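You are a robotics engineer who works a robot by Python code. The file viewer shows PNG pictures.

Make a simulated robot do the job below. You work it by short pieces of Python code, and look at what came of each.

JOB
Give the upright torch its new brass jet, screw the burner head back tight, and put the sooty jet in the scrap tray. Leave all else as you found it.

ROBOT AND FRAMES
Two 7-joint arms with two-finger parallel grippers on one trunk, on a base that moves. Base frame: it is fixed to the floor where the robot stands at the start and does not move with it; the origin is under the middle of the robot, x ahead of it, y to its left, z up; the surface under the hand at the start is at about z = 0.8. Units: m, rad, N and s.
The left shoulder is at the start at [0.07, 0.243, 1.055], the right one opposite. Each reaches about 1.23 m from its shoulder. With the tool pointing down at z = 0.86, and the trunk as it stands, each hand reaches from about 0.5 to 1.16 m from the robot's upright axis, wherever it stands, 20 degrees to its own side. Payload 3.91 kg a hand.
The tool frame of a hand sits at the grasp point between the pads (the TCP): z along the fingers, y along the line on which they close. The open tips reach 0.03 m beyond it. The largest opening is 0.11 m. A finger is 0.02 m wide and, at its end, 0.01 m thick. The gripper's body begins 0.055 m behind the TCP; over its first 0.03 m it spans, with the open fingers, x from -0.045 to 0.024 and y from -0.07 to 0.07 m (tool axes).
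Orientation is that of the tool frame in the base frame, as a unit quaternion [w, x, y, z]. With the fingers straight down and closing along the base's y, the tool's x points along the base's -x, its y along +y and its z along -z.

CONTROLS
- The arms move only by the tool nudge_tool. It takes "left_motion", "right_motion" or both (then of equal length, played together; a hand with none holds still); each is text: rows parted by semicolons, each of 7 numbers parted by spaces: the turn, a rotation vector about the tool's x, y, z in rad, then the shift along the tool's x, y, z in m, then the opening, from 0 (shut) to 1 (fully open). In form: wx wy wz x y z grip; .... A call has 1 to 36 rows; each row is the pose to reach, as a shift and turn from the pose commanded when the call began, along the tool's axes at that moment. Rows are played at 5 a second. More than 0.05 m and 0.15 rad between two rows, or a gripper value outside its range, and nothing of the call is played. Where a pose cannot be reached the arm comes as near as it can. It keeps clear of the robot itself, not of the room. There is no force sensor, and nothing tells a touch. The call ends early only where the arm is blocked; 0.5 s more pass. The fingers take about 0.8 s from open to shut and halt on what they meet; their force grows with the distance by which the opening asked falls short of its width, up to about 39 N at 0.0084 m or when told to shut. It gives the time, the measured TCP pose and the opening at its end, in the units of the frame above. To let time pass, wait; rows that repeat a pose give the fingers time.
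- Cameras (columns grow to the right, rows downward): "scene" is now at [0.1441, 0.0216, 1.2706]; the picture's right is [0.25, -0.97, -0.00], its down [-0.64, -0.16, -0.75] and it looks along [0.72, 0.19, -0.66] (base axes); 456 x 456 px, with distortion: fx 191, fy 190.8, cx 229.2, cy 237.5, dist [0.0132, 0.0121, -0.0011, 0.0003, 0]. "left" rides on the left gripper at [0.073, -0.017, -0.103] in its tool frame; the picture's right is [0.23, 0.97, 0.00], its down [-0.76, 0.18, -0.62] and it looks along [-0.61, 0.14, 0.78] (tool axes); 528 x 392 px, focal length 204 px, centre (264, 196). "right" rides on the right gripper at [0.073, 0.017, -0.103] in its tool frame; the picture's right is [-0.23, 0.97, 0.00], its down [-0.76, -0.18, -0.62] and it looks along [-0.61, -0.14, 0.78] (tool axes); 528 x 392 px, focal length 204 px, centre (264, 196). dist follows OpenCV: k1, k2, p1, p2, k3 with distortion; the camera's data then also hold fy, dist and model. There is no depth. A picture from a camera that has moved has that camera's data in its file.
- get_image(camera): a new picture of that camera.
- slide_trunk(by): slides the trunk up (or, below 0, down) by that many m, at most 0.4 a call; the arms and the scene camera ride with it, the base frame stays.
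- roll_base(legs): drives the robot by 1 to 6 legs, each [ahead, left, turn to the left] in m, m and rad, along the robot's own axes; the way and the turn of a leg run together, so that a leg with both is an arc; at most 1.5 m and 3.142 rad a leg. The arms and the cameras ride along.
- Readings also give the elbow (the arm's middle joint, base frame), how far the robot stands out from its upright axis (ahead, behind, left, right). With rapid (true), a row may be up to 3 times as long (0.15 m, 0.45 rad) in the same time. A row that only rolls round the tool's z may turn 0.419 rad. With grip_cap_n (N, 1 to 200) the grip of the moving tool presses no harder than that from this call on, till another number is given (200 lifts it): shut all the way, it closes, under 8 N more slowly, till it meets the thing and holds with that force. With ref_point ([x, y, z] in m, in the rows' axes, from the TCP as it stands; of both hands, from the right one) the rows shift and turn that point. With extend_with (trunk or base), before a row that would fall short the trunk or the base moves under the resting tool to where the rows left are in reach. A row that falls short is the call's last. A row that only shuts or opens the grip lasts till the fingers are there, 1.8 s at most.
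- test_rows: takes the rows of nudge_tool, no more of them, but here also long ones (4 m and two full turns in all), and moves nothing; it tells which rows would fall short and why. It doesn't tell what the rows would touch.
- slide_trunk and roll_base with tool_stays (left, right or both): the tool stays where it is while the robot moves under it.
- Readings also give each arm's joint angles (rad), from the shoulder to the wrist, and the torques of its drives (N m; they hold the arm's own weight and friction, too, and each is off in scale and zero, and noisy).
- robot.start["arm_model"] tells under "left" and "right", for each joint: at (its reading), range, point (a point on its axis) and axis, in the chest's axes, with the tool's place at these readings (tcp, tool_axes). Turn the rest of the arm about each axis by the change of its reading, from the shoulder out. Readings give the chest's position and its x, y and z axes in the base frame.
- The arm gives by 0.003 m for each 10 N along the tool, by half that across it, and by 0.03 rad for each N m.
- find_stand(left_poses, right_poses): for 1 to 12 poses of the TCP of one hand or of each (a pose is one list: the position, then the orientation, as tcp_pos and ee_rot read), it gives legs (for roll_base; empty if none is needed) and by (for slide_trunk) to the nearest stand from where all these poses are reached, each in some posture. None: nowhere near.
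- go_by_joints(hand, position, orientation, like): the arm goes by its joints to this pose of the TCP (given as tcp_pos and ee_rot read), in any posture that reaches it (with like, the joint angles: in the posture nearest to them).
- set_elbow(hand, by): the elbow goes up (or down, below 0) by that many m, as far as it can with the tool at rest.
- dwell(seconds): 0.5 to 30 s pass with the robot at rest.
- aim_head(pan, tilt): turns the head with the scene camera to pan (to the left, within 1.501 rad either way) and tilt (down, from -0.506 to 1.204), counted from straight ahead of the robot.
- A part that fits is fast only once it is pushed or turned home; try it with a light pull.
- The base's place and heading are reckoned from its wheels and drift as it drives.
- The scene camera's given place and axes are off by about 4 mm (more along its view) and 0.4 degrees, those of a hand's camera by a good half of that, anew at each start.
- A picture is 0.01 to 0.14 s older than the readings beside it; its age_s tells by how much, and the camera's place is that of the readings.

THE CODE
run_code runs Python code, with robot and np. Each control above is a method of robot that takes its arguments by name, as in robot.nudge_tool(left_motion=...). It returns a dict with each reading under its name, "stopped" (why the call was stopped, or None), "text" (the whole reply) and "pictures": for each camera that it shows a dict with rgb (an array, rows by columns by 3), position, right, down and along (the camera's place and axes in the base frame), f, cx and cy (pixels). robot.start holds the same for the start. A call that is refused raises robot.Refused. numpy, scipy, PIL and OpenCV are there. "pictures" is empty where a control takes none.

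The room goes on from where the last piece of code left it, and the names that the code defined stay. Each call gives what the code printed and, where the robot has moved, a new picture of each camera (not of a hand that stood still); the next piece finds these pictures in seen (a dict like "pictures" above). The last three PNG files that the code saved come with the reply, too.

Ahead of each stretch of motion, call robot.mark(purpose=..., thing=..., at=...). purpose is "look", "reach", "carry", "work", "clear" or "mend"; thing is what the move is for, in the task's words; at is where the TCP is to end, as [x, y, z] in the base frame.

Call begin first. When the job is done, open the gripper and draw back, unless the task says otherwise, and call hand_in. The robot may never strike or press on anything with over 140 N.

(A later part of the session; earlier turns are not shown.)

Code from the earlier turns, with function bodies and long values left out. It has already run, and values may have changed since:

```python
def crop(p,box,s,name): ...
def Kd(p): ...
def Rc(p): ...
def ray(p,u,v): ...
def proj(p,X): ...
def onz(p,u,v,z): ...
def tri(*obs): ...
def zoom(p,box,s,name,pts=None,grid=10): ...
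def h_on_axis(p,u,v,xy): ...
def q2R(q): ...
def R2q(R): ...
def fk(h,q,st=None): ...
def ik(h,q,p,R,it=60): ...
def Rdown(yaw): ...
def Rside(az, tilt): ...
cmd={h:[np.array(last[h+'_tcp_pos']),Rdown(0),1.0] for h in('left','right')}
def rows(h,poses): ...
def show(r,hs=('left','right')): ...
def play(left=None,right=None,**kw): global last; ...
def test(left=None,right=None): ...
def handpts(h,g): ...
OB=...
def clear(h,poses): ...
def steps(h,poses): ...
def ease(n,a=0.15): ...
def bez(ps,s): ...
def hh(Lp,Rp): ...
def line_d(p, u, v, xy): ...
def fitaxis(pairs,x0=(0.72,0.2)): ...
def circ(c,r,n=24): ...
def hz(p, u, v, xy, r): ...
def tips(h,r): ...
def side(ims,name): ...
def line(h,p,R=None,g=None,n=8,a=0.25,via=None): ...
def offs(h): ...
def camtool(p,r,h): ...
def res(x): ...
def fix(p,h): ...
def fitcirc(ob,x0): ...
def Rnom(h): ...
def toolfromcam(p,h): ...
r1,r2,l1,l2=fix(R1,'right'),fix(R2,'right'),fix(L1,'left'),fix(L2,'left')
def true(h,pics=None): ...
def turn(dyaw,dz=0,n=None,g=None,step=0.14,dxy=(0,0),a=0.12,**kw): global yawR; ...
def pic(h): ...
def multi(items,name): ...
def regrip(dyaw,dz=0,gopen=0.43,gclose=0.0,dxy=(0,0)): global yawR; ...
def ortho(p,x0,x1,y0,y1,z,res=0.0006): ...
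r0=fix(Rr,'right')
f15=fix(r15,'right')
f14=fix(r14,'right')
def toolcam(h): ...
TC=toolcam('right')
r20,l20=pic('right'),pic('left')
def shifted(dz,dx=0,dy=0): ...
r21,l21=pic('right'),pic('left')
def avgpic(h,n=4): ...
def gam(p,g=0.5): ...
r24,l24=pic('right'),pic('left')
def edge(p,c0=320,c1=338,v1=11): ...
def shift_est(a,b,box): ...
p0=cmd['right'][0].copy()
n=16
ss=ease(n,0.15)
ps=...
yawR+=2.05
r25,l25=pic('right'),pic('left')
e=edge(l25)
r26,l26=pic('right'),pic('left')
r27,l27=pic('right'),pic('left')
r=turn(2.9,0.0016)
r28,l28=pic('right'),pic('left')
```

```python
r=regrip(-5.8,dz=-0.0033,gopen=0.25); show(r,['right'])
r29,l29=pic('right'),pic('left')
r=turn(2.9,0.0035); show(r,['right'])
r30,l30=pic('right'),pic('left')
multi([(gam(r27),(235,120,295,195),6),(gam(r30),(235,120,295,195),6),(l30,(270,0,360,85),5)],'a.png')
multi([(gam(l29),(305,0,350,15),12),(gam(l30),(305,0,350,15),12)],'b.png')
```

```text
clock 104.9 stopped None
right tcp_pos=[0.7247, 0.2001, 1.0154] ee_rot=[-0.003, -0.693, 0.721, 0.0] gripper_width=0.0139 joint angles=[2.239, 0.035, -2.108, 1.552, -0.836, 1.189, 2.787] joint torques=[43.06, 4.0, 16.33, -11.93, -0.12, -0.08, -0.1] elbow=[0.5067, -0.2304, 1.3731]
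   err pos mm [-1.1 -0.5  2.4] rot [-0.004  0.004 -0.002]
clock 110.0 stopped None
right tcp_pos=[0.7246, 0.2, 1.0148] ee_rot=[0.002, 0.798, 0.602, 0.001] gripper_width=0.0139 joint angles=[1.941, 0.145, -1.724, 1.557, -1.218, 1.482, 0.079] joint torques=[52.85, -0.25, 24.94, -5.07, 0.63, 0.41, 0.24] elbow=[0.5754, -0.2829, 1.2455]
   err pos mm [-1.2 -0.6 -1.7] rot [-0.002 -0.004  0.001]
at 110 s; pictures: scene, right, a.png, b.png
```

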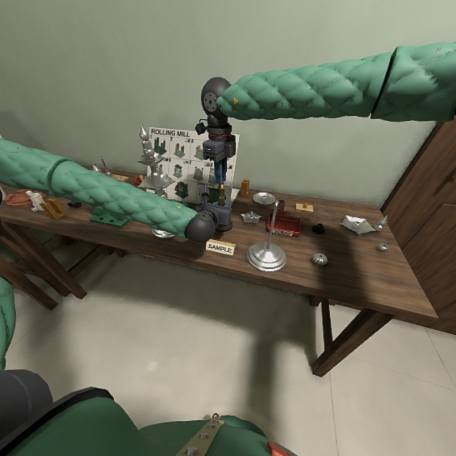

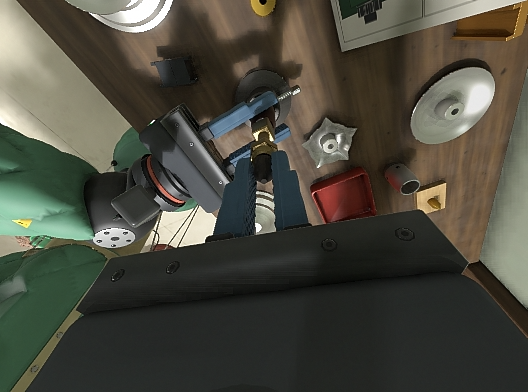

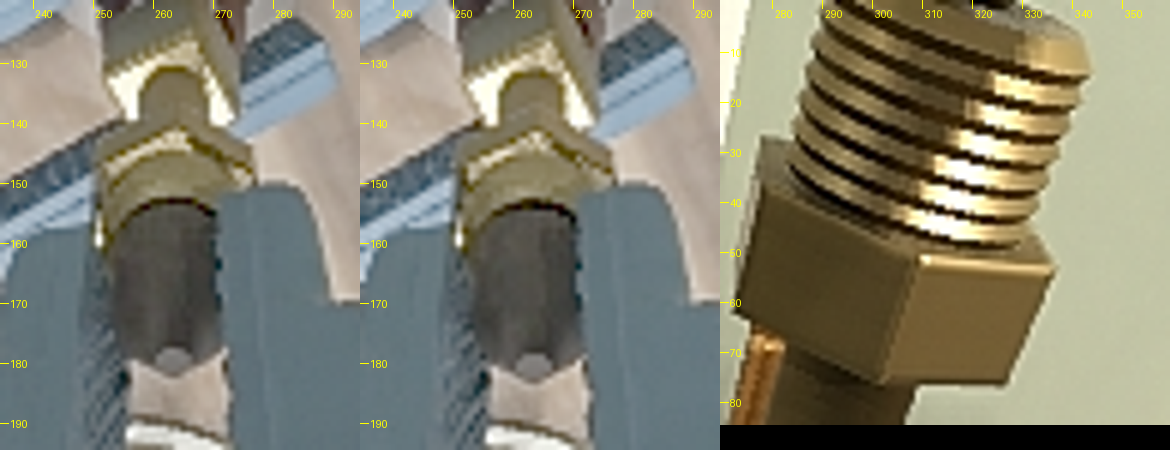

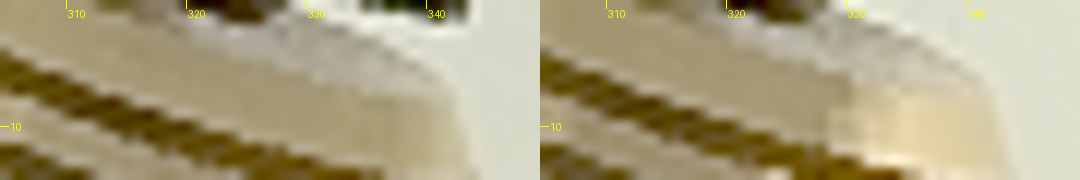

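```python
r=turn(2.9,0.0008); show(r,['right'])
r31,l31=pic('right'),pic('left')
multi([(gam(r28),(235,120,295,195),6),(gam(r31),(235,120,295,195),6),(l31,(270,0,360,85),5)],'a.png')
print(shift_est(r28,r31,(245,100,285,148)))
```

```text
clock 115.2 stopped None
right tcp_pos=[0.725, 0.1998, 1.0151] ee_rot=[-0.004, -0.502, 0.865, -0.003] gripper_width=0.0139 joint angles=[1.763, 0.15, -1.506, 1.552, -1.389, 1.67, -2.777] joint torques=[55.91, -4.69, 27.26, -6.08, -0.44, -0.98, 0.07] elbow=[0.5988, -0.2867, 1.1581]
   err pos mm [-0.8 -0.8 -2.2] rot [-0.009  0.004  0.002]
[0.02 0.54]
at 115 s; pictures: scene, right, a.png
```

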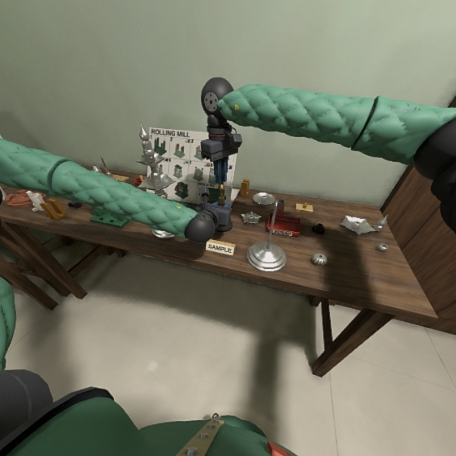

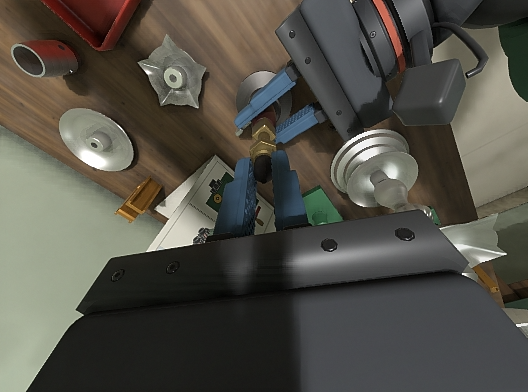

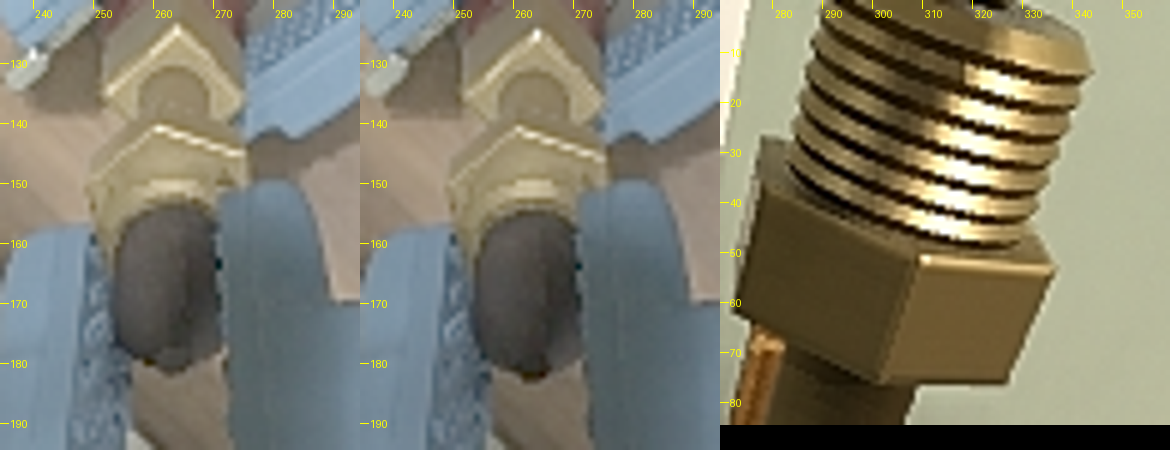

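```python
r=regrip(-5.8,dz=-0.0034,gopen=0.25); show(r,['right'])
r32,l32=pic('right'),pic('left')
r=turn(2.9,0.0035); show(r,['right'])
r33,l33=pic('right'),pic('left')
multi([(gam(r30),(235,120,295,195),6),(gam(r33),(235,120,295,195),6),(l33,(270,0,360,85),5)],'a.png')
print(shift_est(r30,r33,(245,100,285,148)))
```

```text
clock 119.6 stopped None
right tcp_pos=[0.7251, 0.2003, 1.0149] ee_rot=[-0.002, -0.692, 0.721, 0.001] gripper_width=0.0138 joint angles=[2.225, 0.042, -2.091, 1.552, -0.855, 1.197, 2.803] joint torques=[43.9, 1.78, 16.61, -12.2, 0.06, -0.06, 0.05] elbow=[0.5105, -0.2334, 1.3731]
   err pos mm [-0.7 -0.3  1. ] rot [-0.001  0.004 -0.003]
clock 124.8 stopped None
right tcp_pos=[0.725, 0.1997, 1.0154] ee_rot=[0.001, 0.798, 0.603, -0.002] gripper_width=0.0138 joint angles=[1.927, 0.148, -1.71, 1.553, -1.223, 1.494, 0.077] joint torques=[53.54, -0.2, 26.06, -9.04, -0.85, 0.15, 0.01] elbow=[0.5807, -0.2875, 1.2366]
   err pos mm [-0.8 -0.9 -2. ] rot [-0.004  0.002  0.003]
[ 0.31 -1.36]
at 125 s; pictures: scene, right, a.png
```

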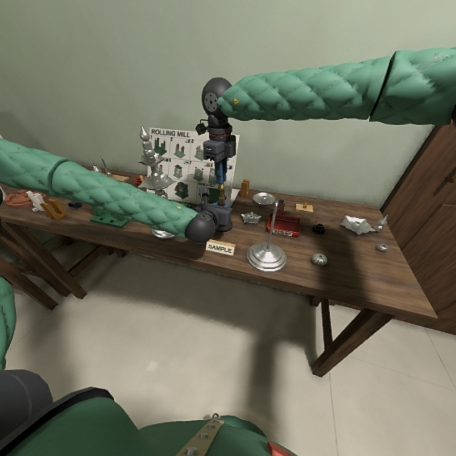

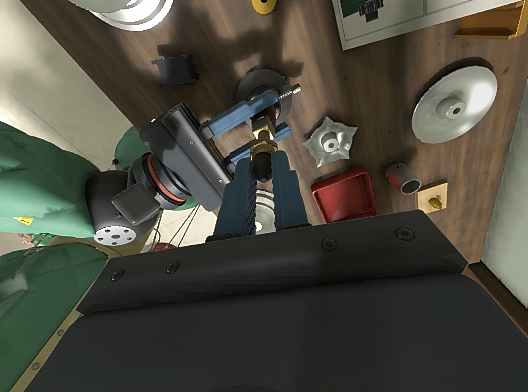

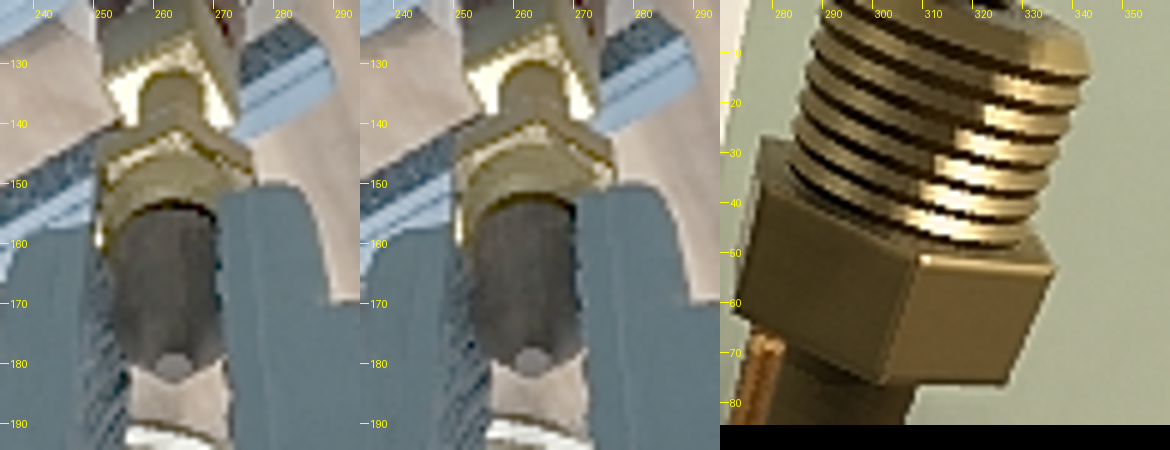

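```python
r=turn(2.9,0.0008); show(r,['right'])
r34,l34=pic('right'),pic('left')
multi([(gam(r31),(235,120,295,195),6),(gam(r34),(235,120,295,195),6),(l34,(270,0,360,85),5)],'a.png')
print(shift_est(r31,r34,(245,100,285,148)))
```

```text
clock 130.0 stopped None
right tcp_pos=[0.7251, 0.2009, 1.0199] ee_rot=[-0.003, -0.501, 0.865, 0.0] gripper_width=0.0138 joint angles=[1.758, 0.15, -1.496, 1.55, -1.396, 1.676, -2.777] joint torques=[49.23, -4.71, 23.28, -2.67, 0.19, -0.08, -0.17] elbow=[0.6012, -0.2861, 1.159]
   err pos mm [-0.7  0.3  1.7] rot [-0.003  0.005 -0.   ]
[-0.14 -2.41]
at 130 s; pictures: scene, right, a.png
```

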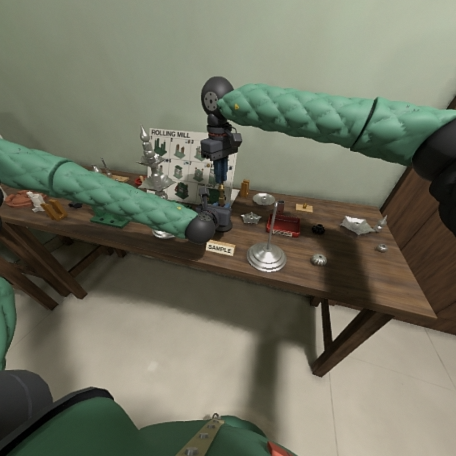

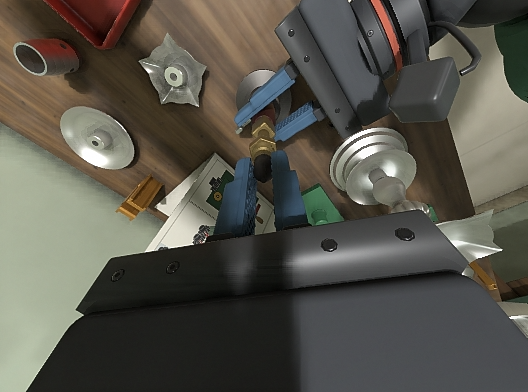

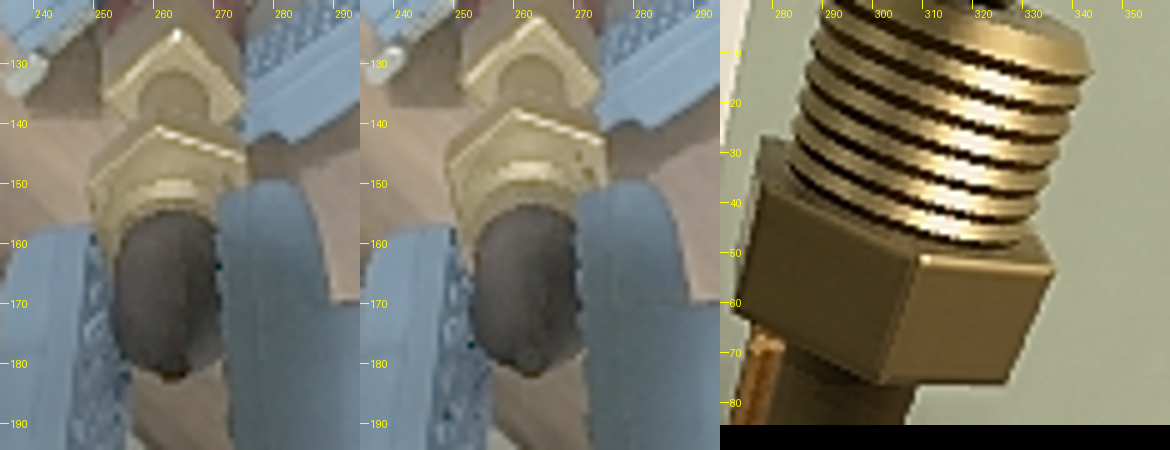

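```python
jfree_cmd=cmd['right'][0].copy(); jfree_yaw=yawR; print(jfree_cmd,jfree_yaw)
OB['torch']=(0.7248,0.2,0.012,0.981); OB['head']=(0.871,-0.013,0.018,0.858)
p0=jfree_cmd; R0=cmd['right'][1]
up=[(p0+[0,0,z],R0,0) for z in(0.003,0.009,0.018)]
D=np.array([0.772,-0.03,0.862]); yaw1=0.3
arc=[(bez([p0+[0,0,0.018],p0+[0,0,0.06],[0.745,0.11,1.07],[D[0],D[1],1.03],[D[0],D[1],0.93],D],s),Rdown(yawR+(yaw1-yawR)*min(1,s/0.8)),0) for s in 1-(1-np.arange(1,15)/14)**1.35]
Rp=up+arc; print(steps('right',Rp),clear('right',Rp),min(hh([cmd['left']]*len(Rp),Rp))); test(right=Rp)
robot.mark(purpose='carry',thing='sooty jet',at=[0.772,-0.03,0.853])
r=play(right=Rp); yawR=yaw1; show(r,['right'])
r35,l35=pic('right'),pic('left')
multi([(r35,(215,110,315,210),5),(l35,(380,160,490,270),6)],'a.png')
```

```text
[0.7258 0.2006 1.0182] 1.049999999999999
(np.float64(0.0363), 0.0893) {'lampbase': (0.183, 0), 'lampmid': (0.097, 0), 'lampup': (0.081, 0), 'lamptop': (0.111, 2), 'rod': (0.069, 12), 'rodbase': (0.099, 16), 'torch': (0.01, 0), 'dish': (0.129, 16), 'star': (0.076, 16), 'newjet': (0.113, 16), 'head': (0.07, 16), 'sign': (0.177, 16), 'poster': (0.026, 0), 'table': (0.03, 16), 'tray': (0.006, 16)} 0.058
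every row is in reach
clock 133.9 stopped None
right tcp_pos=[0.7687, -0.0312, 0.8645] ee_rot=[0.0, -0.151, 0.989, 0.0] gripper_width=0.0138 joint angles=[1.637, 0.538, -1.641, 1.761, -1.532, 1.522, -2.222] joint torques=[47.67, -9.33, 22.89, -1.32, 0.19, -0.17, -0.09] elbow=[0.5502, -0.4867, 1.0853]
   err pos mm [-3.3 -1.2  2.5] rot [0.    0.    0.003]
at 134 s; pictures: scene, right, a.png
```

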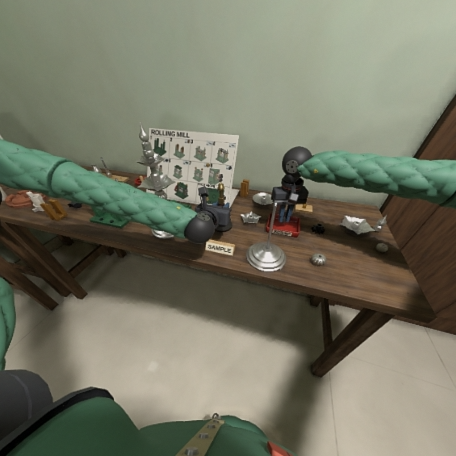

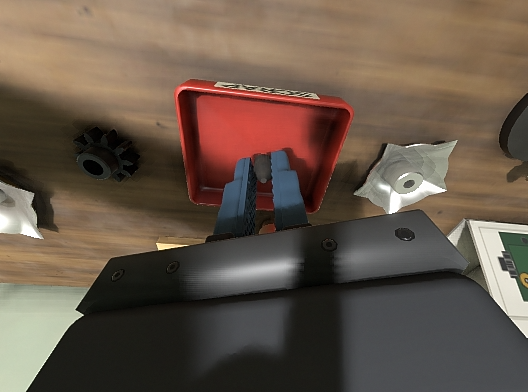

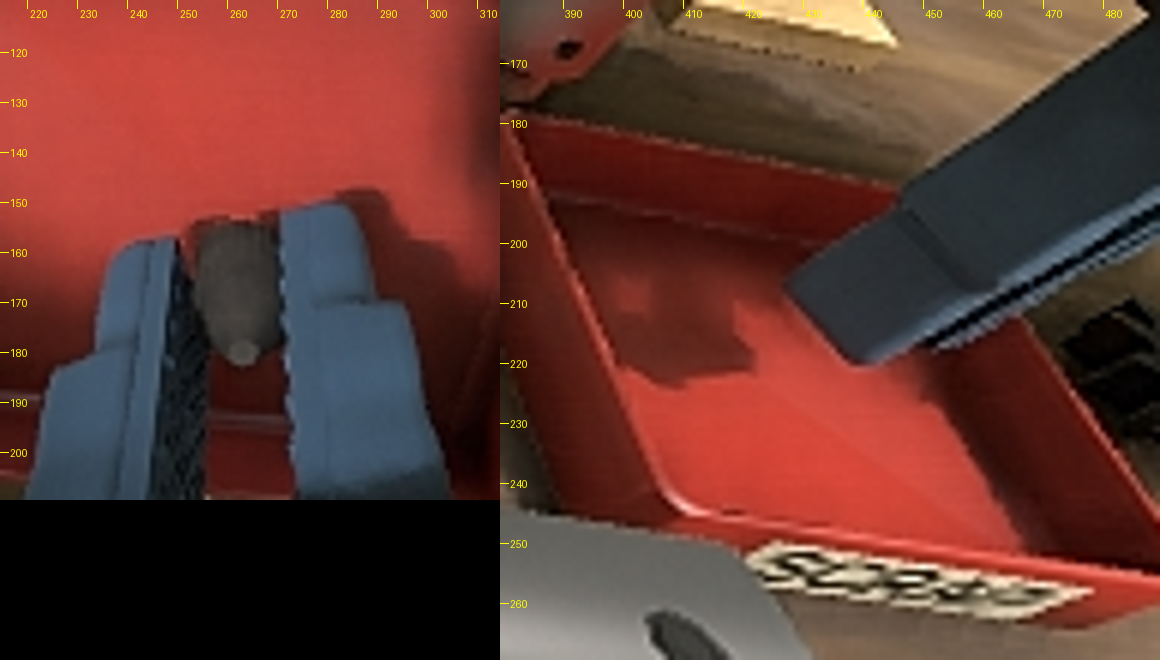

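```python
s35=pic('scene')
multi([(gam(l35,0.7),(290,0,350,25),10),(gam(s35,0.7),(210,170,232,200),14)],'a.png')
multi([(gam(s35,0.7),(268,200,302,238),16)],'b.png')
```

```text
at 134 s; pictures: a.png, b.png
```

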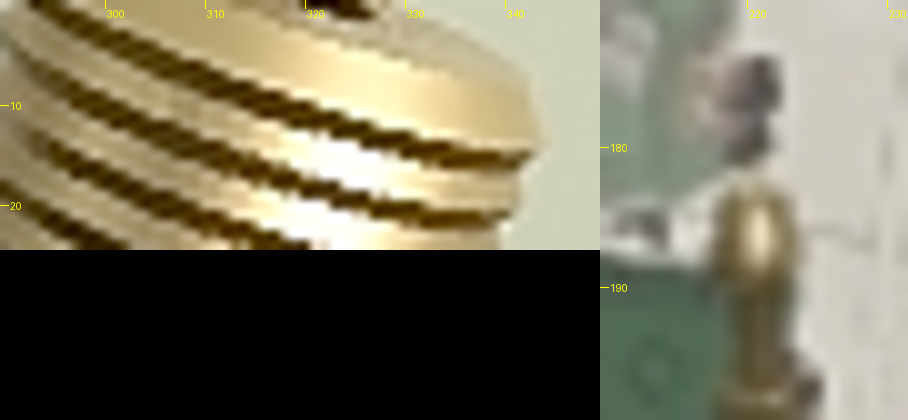

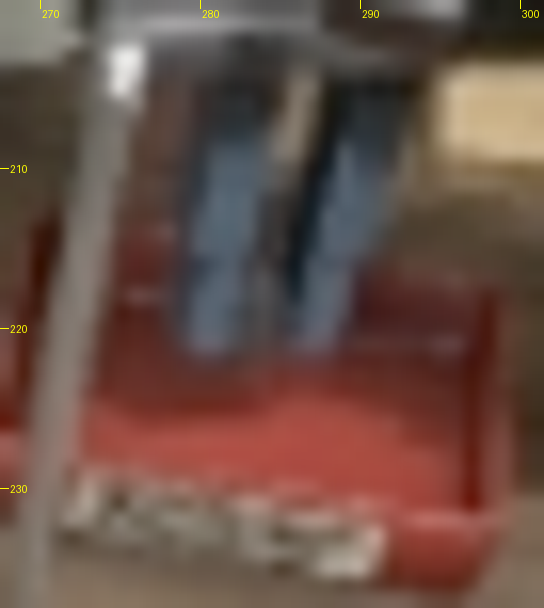

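```python
ps=line('right',np.array([D[0],D[1],0.8435]),n=4,a=0.4); ps+=[(ps[-1][0],ps[-1][1],0.30)]
r=play(right=ps); show(r,['right'])
r36,l36=pic('right'),pic('left')
multi([(r36,(200,90,330,220),5),(l36,(380,160,490,270),5)],'a.png')
```

```text
clock 135.3 stopped None
right tcp_pos=[0.7697, -0.0302, 0.845] ee_rot=[-0.001, -0.151, 0.989, 0.0] gripper_width=0.0326 joint angles=[1.616, 0.534, -1.651, 1.756, -1.552, 1.506, -2.224] joint torques=[49.33, -6.27, 23.96, -1.35, 0.0, -0.14, -0.04] elbow=[0.5539, -0.4865, 1.0747]
   err pos mm [-2.3 -0.2  1.5] rot [-0.     0.002  0.003]
at 135 s; pictures: scene, right, a.png
```

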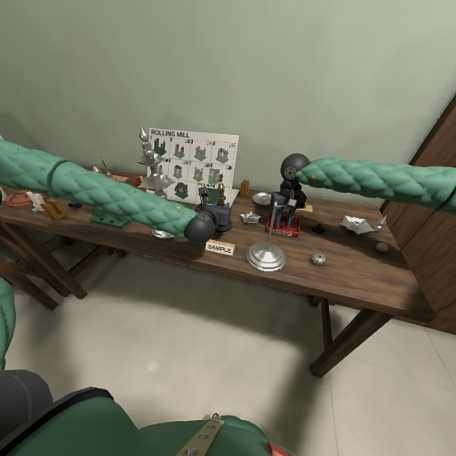

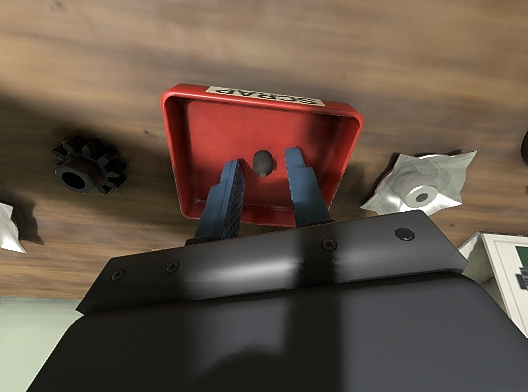

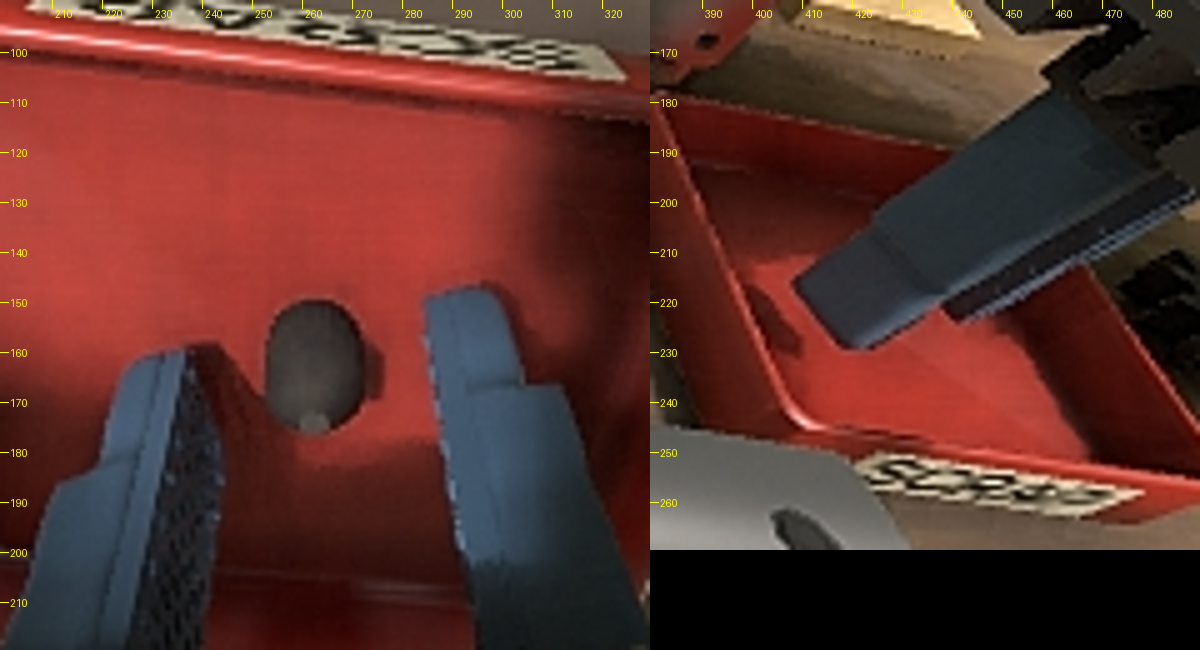

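```python
OB['oldjet']=(0.77,-0.03,0.008,0.833)
J=np.array([0.924,-0.1155])
tgt=np.array([J[0]+0.0018,J[1]+0.0008,0.882])
Rp=line('right',tgt,n=12,a=0.3,via=[[D[0],D[1],0.90],[0.79,-0.05,0.925],[0.91,-0.115,0.915]])
print(steps('right',Rp),clear('right',Rp)); test(right=Rp)
robot.mark(purpose='reach',thing='new brass jet',at=[0.924,-0.1155,0.847])
r=play(right=Rp); show(r,['right'])
r37,l37=pic('right'),pic('left'); print(true('right')[0])
multi([(r37,(220,100,310,190),8),(gam(l37,0.7),(385,195,445,245),8)],'a.png')
```

```text
(np.float64(0.0299), 0) {'lampbase': (0.309, 0), 'lampmid': (0.306, 0), 'lampup': (0.326, 0), 'lamptop': (0.356, 0), 'rod': (0.072, 0), 'rodbase': (0.091, 0), 'torch': (0.152, 0), 'dish': (0.104, 11), 'star': (0.057, 0), 'newjet': (0.014, 11), 'head': (0.033, 6), 'oldjet': (0.008, 1), 'sign': (0.173, 0), 'poster': (0.146, 0), 'table': (0.018, 0), 'tray': (0.0, 0)}
every row is in reach
clock 138.0 stopped None
right tcp_pos=[0.9252, -0.1156, 0.8837] ee_rot=[-0.001, -0.15, 0.989, -0.001] gripper_width=0.0326 joint angles=[1.635, 0.501, -1.625, 1.363, -1.517, 1.555, -2.583] joint torques=[53.43, -6.26, 23.27, -0.61, 0.11, -0.48, -0.05] elbow=[0.5603, -0.4695, 1.0861]
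   err pos mm [-0.6 -0.9  1.7] rot [-0.002  0.002  0.001]
[ 0.92695181 -0.1150137   0.88409506]
at 138 s; pictures: scene, right, a.png
```

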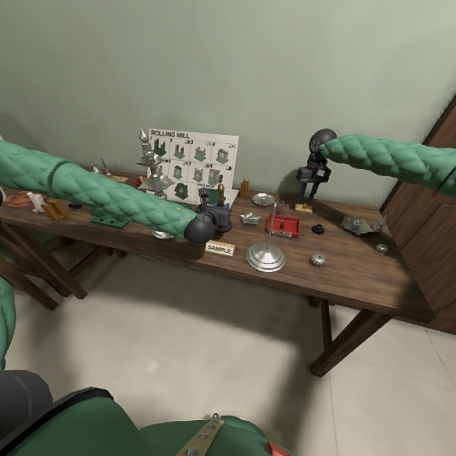

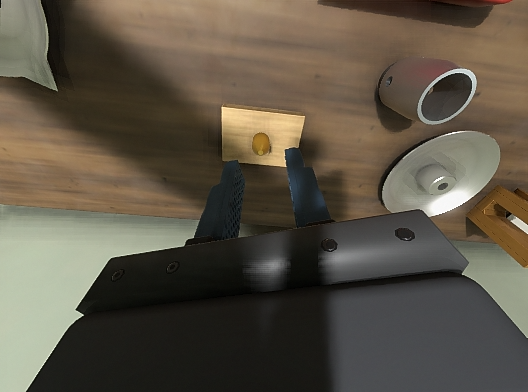

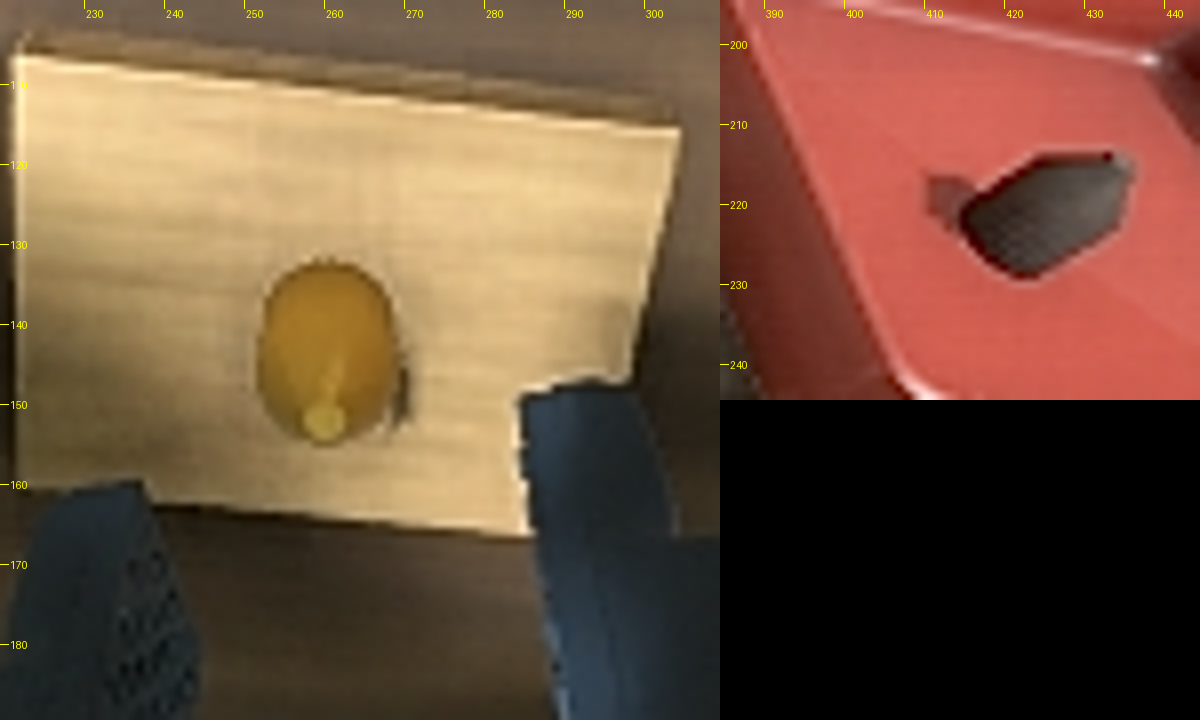

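```python
def jetpos(tip,base,zb,h=0.027):
    a=onz(TC,*tip,zb-h); b=onz(TC,*base,zb); 
    d=TC['position'][:2]-b[:2]; d/=np.linalg.norm(d); b[:2]-=0.007*d
    return (a*1e3).round(1),(b*1e3).round(1)
for h in(0.025,0.027):
    print('old r19',jetpos((262.7,149),(263,129.3),1.0604-0.9795,h))
    print('old r20',jetpos((263.3,181.3),(263.5,154),1.0142-0.9795,h))
    print('new r37',jetpos((260,152),(260.5,131.8),0.8842-0.8125,h))
# block corners give the true distance
cs=[(221,106.3),(304.5,115.5),(221.2,160.5),(296.3,167.3)]
for zb in(0.070,0.072,0.074):
    c=[onz(TC,*p,zb) for p in cs]; print(zb,np.linalg.norm(c[0]-c[1]).round(4),np.linalg.norm(c[0]-c[2]).round(4),(np.mean(c,0)*1e3).round(1))
f37=fix(r37,'right')
print(tri((f37,221,106.3),(r0,345,99),(l2,450.7,165),(f15,403.3,199.7)),tri((f37,304.5,115.5),(l2,415.5,157.3),(f15,401.3,176.7),(f14,416.3,191.8)))
```

```text
old r19 (array([ 1. , -0.3, 55.9]), array([ 1.4, -0.1, 80.9]))
old r20 (array([-0.2,  0.1,  9.7]), array([-0. ,  0.2, 34.7]))
new r37 (array([ 3.2, -1.9, 46.7]), array([ 3.1, -2.1, 71.7]))
old r19 (array([ 1.9, -0. , 53.9]), array([ 1.4, -0.1, 80.9]))
old r20 (array([1.1, 0.4, 7.7]), array([-0. ,  0.2, 34.7]))
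new r37 (array([ 4.2, -1.6, 44.7]), array([ 3.1, -2.1, 71.7]))
0.07 0.068 0.049 [ 3.4 -1.2 70. ]
0.072 0.0687 0.0495 [ 2.6 -1.4 72. ]
0.074 0.0695 0.0501 [ 1.8 -1.7 74. ]
(array([ 0.8982, -0.1507,  0.8124]), [0.001, 0.0015, 0.0008, 0.0005]) (array([ 0.902 , -0.0818,  0.8106]), [0.0008, 0.0012, 0.0004, 0.0011])
at 138 s; pictures: none, as the robot has not moved
```

```python
tgt=cmd['right'][0]+cmd['right'][1].apply([0.0021,-0.0019,0.038])
r=play(right=line('right',tgt,g=0.27,n=6,a=0.4)); show(r,['right'])
r38,l38=pic('right'),pic('left'); print(true('right')[0])
multi([(gam(r20,0.7),(235,135,295,195),9),(r38,(235,135,295,195),9)],'a.png')
```

```text
clock 139.7 stopped None
right tcp_pos=[0.9235, -0.117, 0.8463] ee_rot=[-0.002, -0.15, 0.989, -0.002] gripper_width=0.0295 joint angles=[1.599, 0.508, -1.639, 1.372, -1.545, 1.522, -2.58] joint torques=[53.57, -8.89, 20.93, -2.53, 0.31, -0.16, -0.13] elbow=[0.561, -0.4741, 1.0676]
   err pos mm [-0.9  0.1  2.3] rot [-0.005  0.003  0.001]
[ 0.92428211 -0.11869589  0.84587047]
at 140 s; pictures: scene, right, a.png
```

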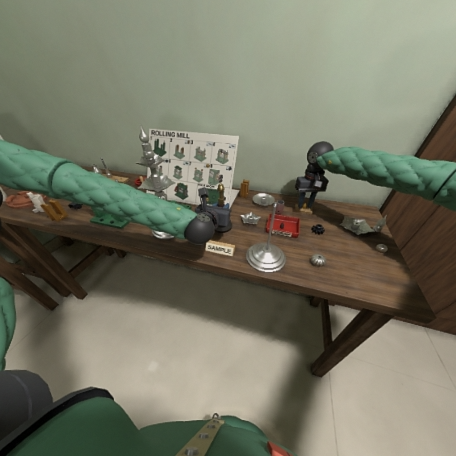

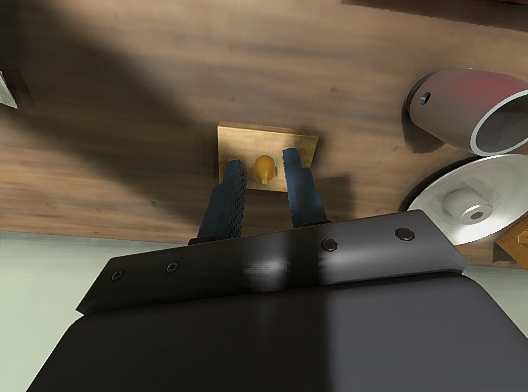

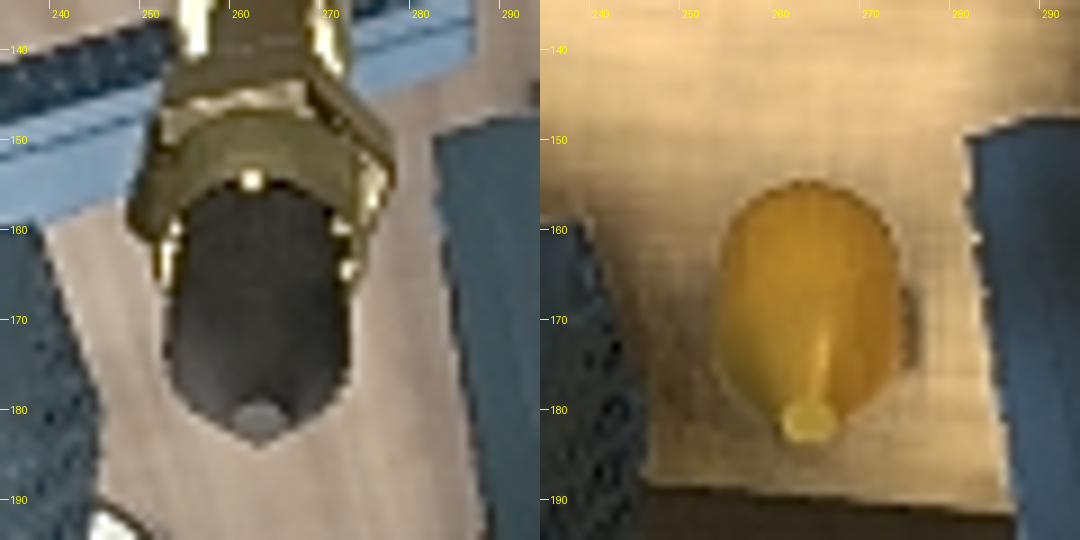

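```python
p0=cmd['right'][0]+cmd['right'][1].apply([0,0.0005,0]); R0=cmd['right'][1]
r=play(right=[(p0,R0,0.2),(p0,R0,0.0)]); show(r,['right'])
r39=pic('right')
robot.mark(purpose='carry',thing='new brass jet',at=[0.725,0.2,1.04])
r=play(right=line('right',p0+[0,0,0.025],n=5,a=0.4)); show(r,['right'])
r40,l40=pic('right'),pic('left')
multi([(gam(r21,0.7),(240,135,290,195),7),(r39,(240,135,290,195),7),(r40,(240,135,290,195),7)],'a.png')
multi([(l40,(395,105,475,185),9)],'b.png')
```

```text
clock 140.6 stopped None
right tcp_pos=[0.9218, -0.1172, 0.8452] ee_rot=[0.0, -0.151, 0.989, -0.003] gripper_width=0.0136 joint angles=[1.599, 0.51, -1.639, 1.379, -1.55, 1.517, -2.574] joint torques=[51.77, -8.27, 24.16, -1.16, -0.03, -0.35, -0.04] elbow=[0.56, -0.474, 1.0681]
   err pos mm [-2.4 -0.5  1.2] rot [-0.006 -0.001  0.003]
clock 142.1 stopped None
right tcp_pos=[0.9229, -0.1187, 0.8694] ee_rot=[0.0, -0.151, 0.989, -0.003] gripper_width=0.0136 joint angles=[1.62, 0.51, -1.627, 1.377, -1.534, 1.543, -2.578] joint torques=[53.08, -8.25, 21.98, -2.18, 0.14, -0.12, 0.17] elbow=[0.5583, -0.4746, 1.0785]
   err pos mm [-1.3 -2.   0.4] rot [-0.006 -0.001  0.003]
at 142 s; pictures: scene, right, a.png, b.png
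```

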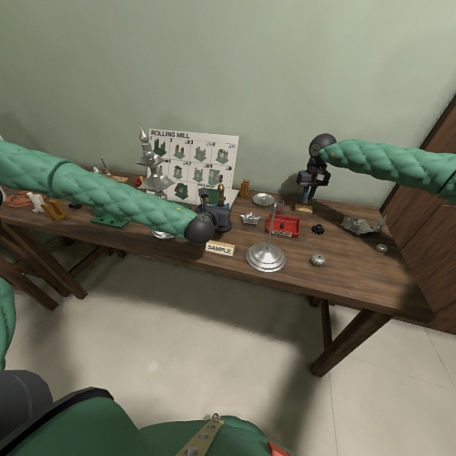

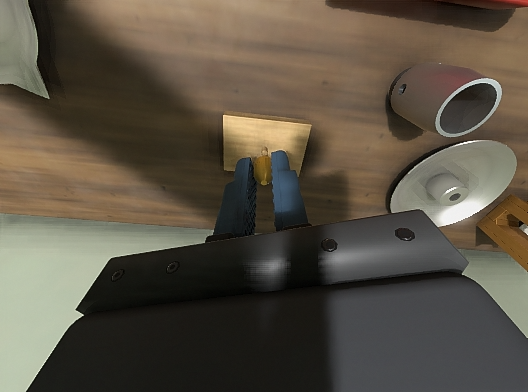

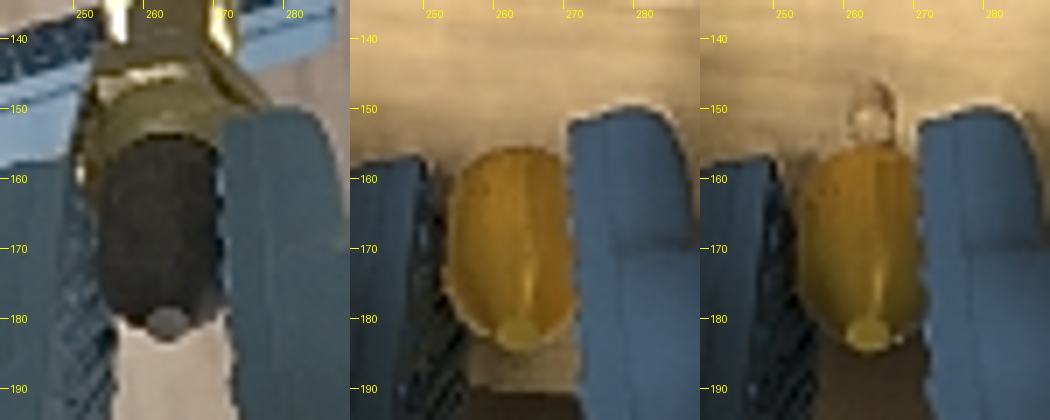

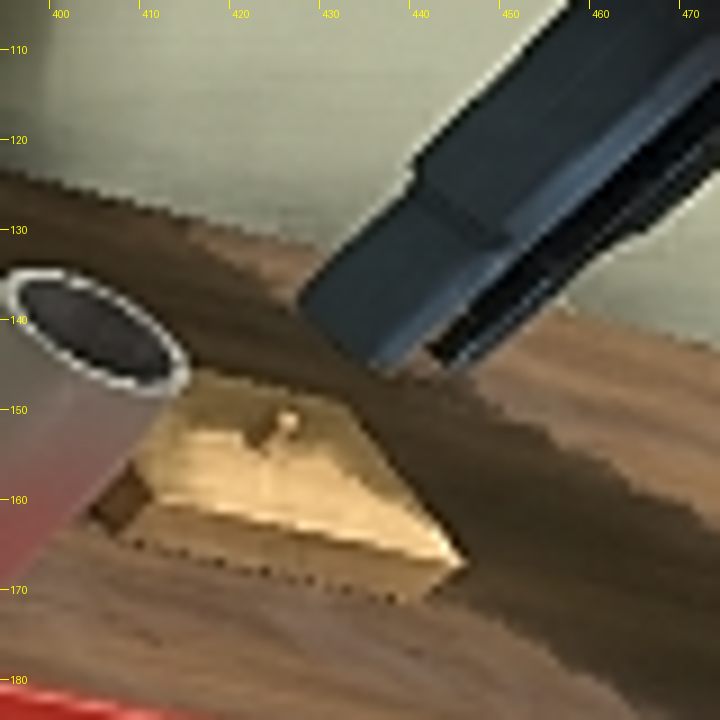

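```python
del OB['newjet']; OB['torch']=(0.7248,0.2,0.012,0.99)
p0=cmd['right'][0]; tgt=np.array([0.7258,0.2006,1.034]); yaw1=1.05
Rp=[(bez([p0,p0+[0,0,0.09],[0.85,0.0,1.06],[0.735,0.16,1.09],[tgt[0],tgt[1],1.075],tgt],s),Rdown(yawR+(yaw1-yawR)*np.clip((s-0.15)/0.75,0,1)),0) for s in ease(18,0.35)]
print(steps('right',Rp),clear('right',Rp),min(hh([cmd['left']]*len(Rp),Rp))); test(right=Rp)
r=play(right=Rp); yawR=yaw1; show(r,['right'])
r41,l41=pic('right'),pic('left'); print(true('right')[0])
multi([(gam(r41,0.7),(240,115,290,195),10),(gam(l41,0.7),(290,0,350,40),10)],'a.png')
```

```text
(np.float64(0.0494), 0.0742) {'lampbase': (0.193, 17), 'lampmid': (0.108, 17), 'lampup': (0.083, 17), 'lamptop': (0.111, 17), 'rod': (0.165, 8), 'rodbase': (0.219, 17), 'torch': (0.014, 17), 'dish': (0.109, 0), 'star': (0.17, 6), 'head': (0.077, 3), 'oldjet': (0.144, 0), 'sign': (0.202, 17), 'poster': (0.026, 16), 'table': (0.045, 0), 'tray': (0.09, 0)} 0.062
every row is in reach
clock 145.9 stopped None
right tcp_pos=[0.7257, 0.2006, 1.0364] ee_rot=[-0.003, -0.501, 0.866, 0.003] gripper_width=0.0136 joint angles=[1.778, 0.15, -1.489, 1.538, -1.372, 1.682, -2.784] joint torques=[49.6, -4.07, 23.87, -2.91, 0.09, -0.25, 0.28] elbow=[0.5977, -0.2852, 1.1693]
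   err pos mm [-0.1  0.   2.4] rot [ 0.002  0.008 -0.001]
[0.72642888 0.19986335 1.03689628]
at 146 s; pictures: scene, right, a.png
```

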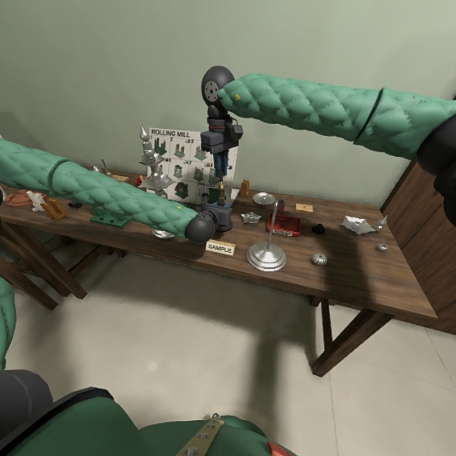

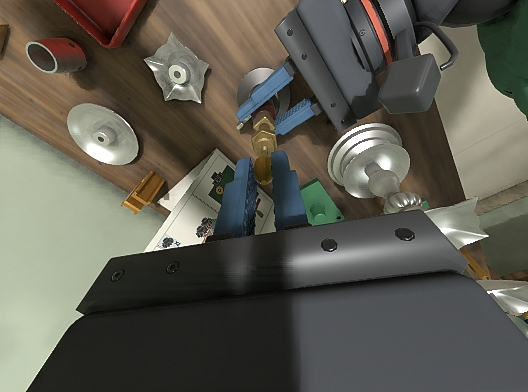

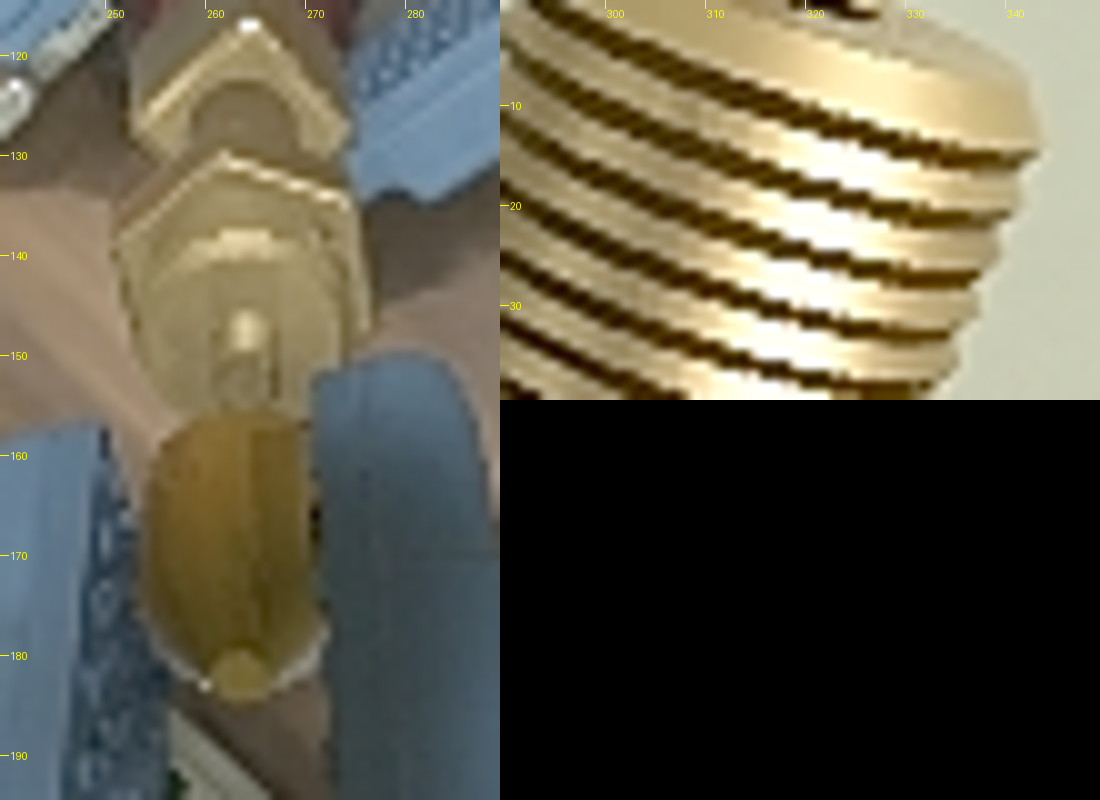

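```python
multi([(gam(r31,0.8),(244,118,284,165),9),(gam(r34,0.8),(244,118,284,165),9),(gam(avgpic('right'),0.8),(244,111,284,158),9)],'a.png')
# project torch features assuming the axis at tool (0,0)
for name,zt in(('r31',1.0152),('r34',1.0203),('r41',1.0365)):
    print(name,'hex top centre',proj(TC,[0,0,zt-0.9688]).round(1),'valve top',proj(TC,[0,0,zt-0.932]).round(1),'stud base/top',proj(TC,[[0,0,zt-0.9795],[0,0,zt-0.9865]]).round(1).tolist())
print(shift_est(r34,r41,(250,125,275,146)))
```

```text
r31 hex top centre [[263.2 155.3]] valve top [[263.3 137.1]] stud base/top [[263.2, 161.8], [263.2, 166.5]]
r34 hex top centre [[263.3 152.4]] valve top [[263.3 135. ]] stud base/top [[263.2, 158.6], [263.2, 163.0]]
r41 hex top centre [[263.3 144. ]] valve top [[263.4 128.8]] stud base/top [[263.3, 149.4], [263.2, 153.2]]
Traceback (most recent call last):
  File "code56", line 6, in <module>
    print(shift_est(r34,r41,(250,125,275,146)))
          ~~~~~~~~~^^^^^^^^^^^^^^^^^^^^^^^^^^^
  File "code40", line 14, in shift_est
    W=np.eye(2,3,dtype=np.float32); _,W=cv2.findTransformECC(A,B,W,cv2.MOTION_TRANSLATION,(3,100,1e-5),None,1); return W[:,2].round(2)
                                        ~~~~~~~~~~~~~~~~~~~~^^^^^^^^^^^^^^^^^^^^^^^^^^^^^^^^^^^^^^^^^^^^^^^^^^
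cv2.error: OpenCV(4.12.0) /io/opencv/modules/video/src/ecc.cpp:589: error: (-7:Iterations do not converge) The algorithm stopped before its convergence. The correlation is going to be minimized. Images may be uncorrelated or non-overlapped in function 'findTransformECC'
at 146 s; pictures: a.png
```

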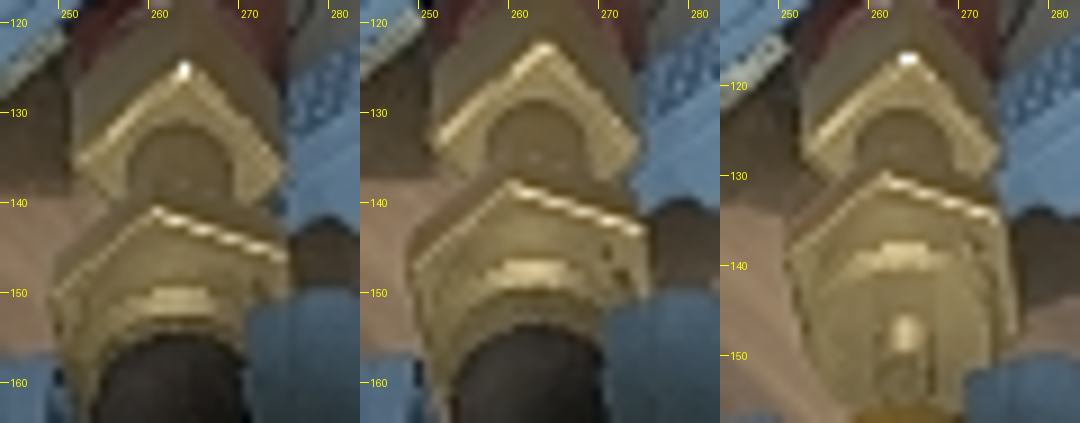

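```python
for name,zt,cs in(('r31',1.0152,[(260.7,141),(249.5,149.7),(275.5,146.3)]),('r34',1.0203,[(260.3,138.2),(249.2,147.3),(275.2,143.3)]),('r41',1.0365,[(261.8,130.5),(251.3,138.5),(274.5,135)])):
    c=np.array([onz(TC,*p,zt-0.9688)[:2] for p in cs])*1e3; print(name,c.round(1).tolist(),'centre',(c[1]+c[2]-c[0]).round(1),'mean',c.mean(0).round(2))
print('stud top',(onz(TC,264,151.8,1.0365-0.9865)*1e3).round(1),'stud base near edge',(onz(TC,264.2,145.3,1.0365-0.9795)*1e3).round(1))
print('new jet in hand',jetpos((263.4,182.2),(263.5,155.3),0.033,0.025),'old in hand r31',jetpos((263.2,180.5),(263.3,154.3),1.0152-0.9818,0.025))
```

```text
r31 [[12.2, 0.9], [7.2, -9.4], [5.3, 11.1]] centre [0.3 0.8] mean [8.21 0.84]
r34 [[12.3, 0.5], [6.9, -10.0], [5.5, 11.1]] centre [0.1 0.5] mean [8.27 0.54]
r41 [[12.1, 1.6], [7.3, -9.0], [5.8, 11.3]] centre [1.  0.7] mean [8.44 1.29]
stud top [ 1.1  0.9 50. ] stud base near edge [ 3.4  1.6 57. ]
new jet in hand (array([0.2, 0.3, 8. ]), array([-0.2,  0.2, 33. ])) old in hand r31 (array([1.3, 0.4, 8.4]), array([ 0.4,  0.2, 33.4]))
at 146 s; pictures: none, as the robot has not moved
```

```python
d=cmd['right'][1].apply([0.0006,0.0004,0]); p0=cmd['right'][0]
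tgt=np.array([p0[0]+d[0],p0[1]+d[1],1.0120])
robot.mark(purpose='carry',thing='new brass jet',at=[0.725,0.2,1.015])
r=play(right=line('right',tgt,n=7,a=0.5,via=[p0+d+[0,0,-0.006],tgt+[0,0,0.006]])); show(r,['right'])
r42,l42=pic('right'),pic('left'); print(true('right')[0])
multi([(gam(r31,0.7),(240,120,290,190),8),(gam(r42,0.7),(240,120,290,190),8),(gam(l42,0.7),(300,0,350,30),8)],'a.png')
```

```text
clock 147.5 stopped None
right tcp_pos=[0.7244, 0.1995, 1.0152] ee_rot=[0.0, -0.501, 0.865, 0.002] gripper_width=0.0136 joint angles=[1.758, 0.155, -1.501, 1.555, -1.393, 1.663, -2.775] joint torques=[42.41, -9.19, 17.74, -0.1, 0.89, -0.48, 0.06] elbow=[0.5994, -0.2883, 1.1559]
   err pos mm [-0.8 -0.8  3.2] rot [ 0.003  0.002 -0.   ]
[0.72563649 0.19913382 1.01663261]
at 148 s; pictures: scene, right, a.png
```

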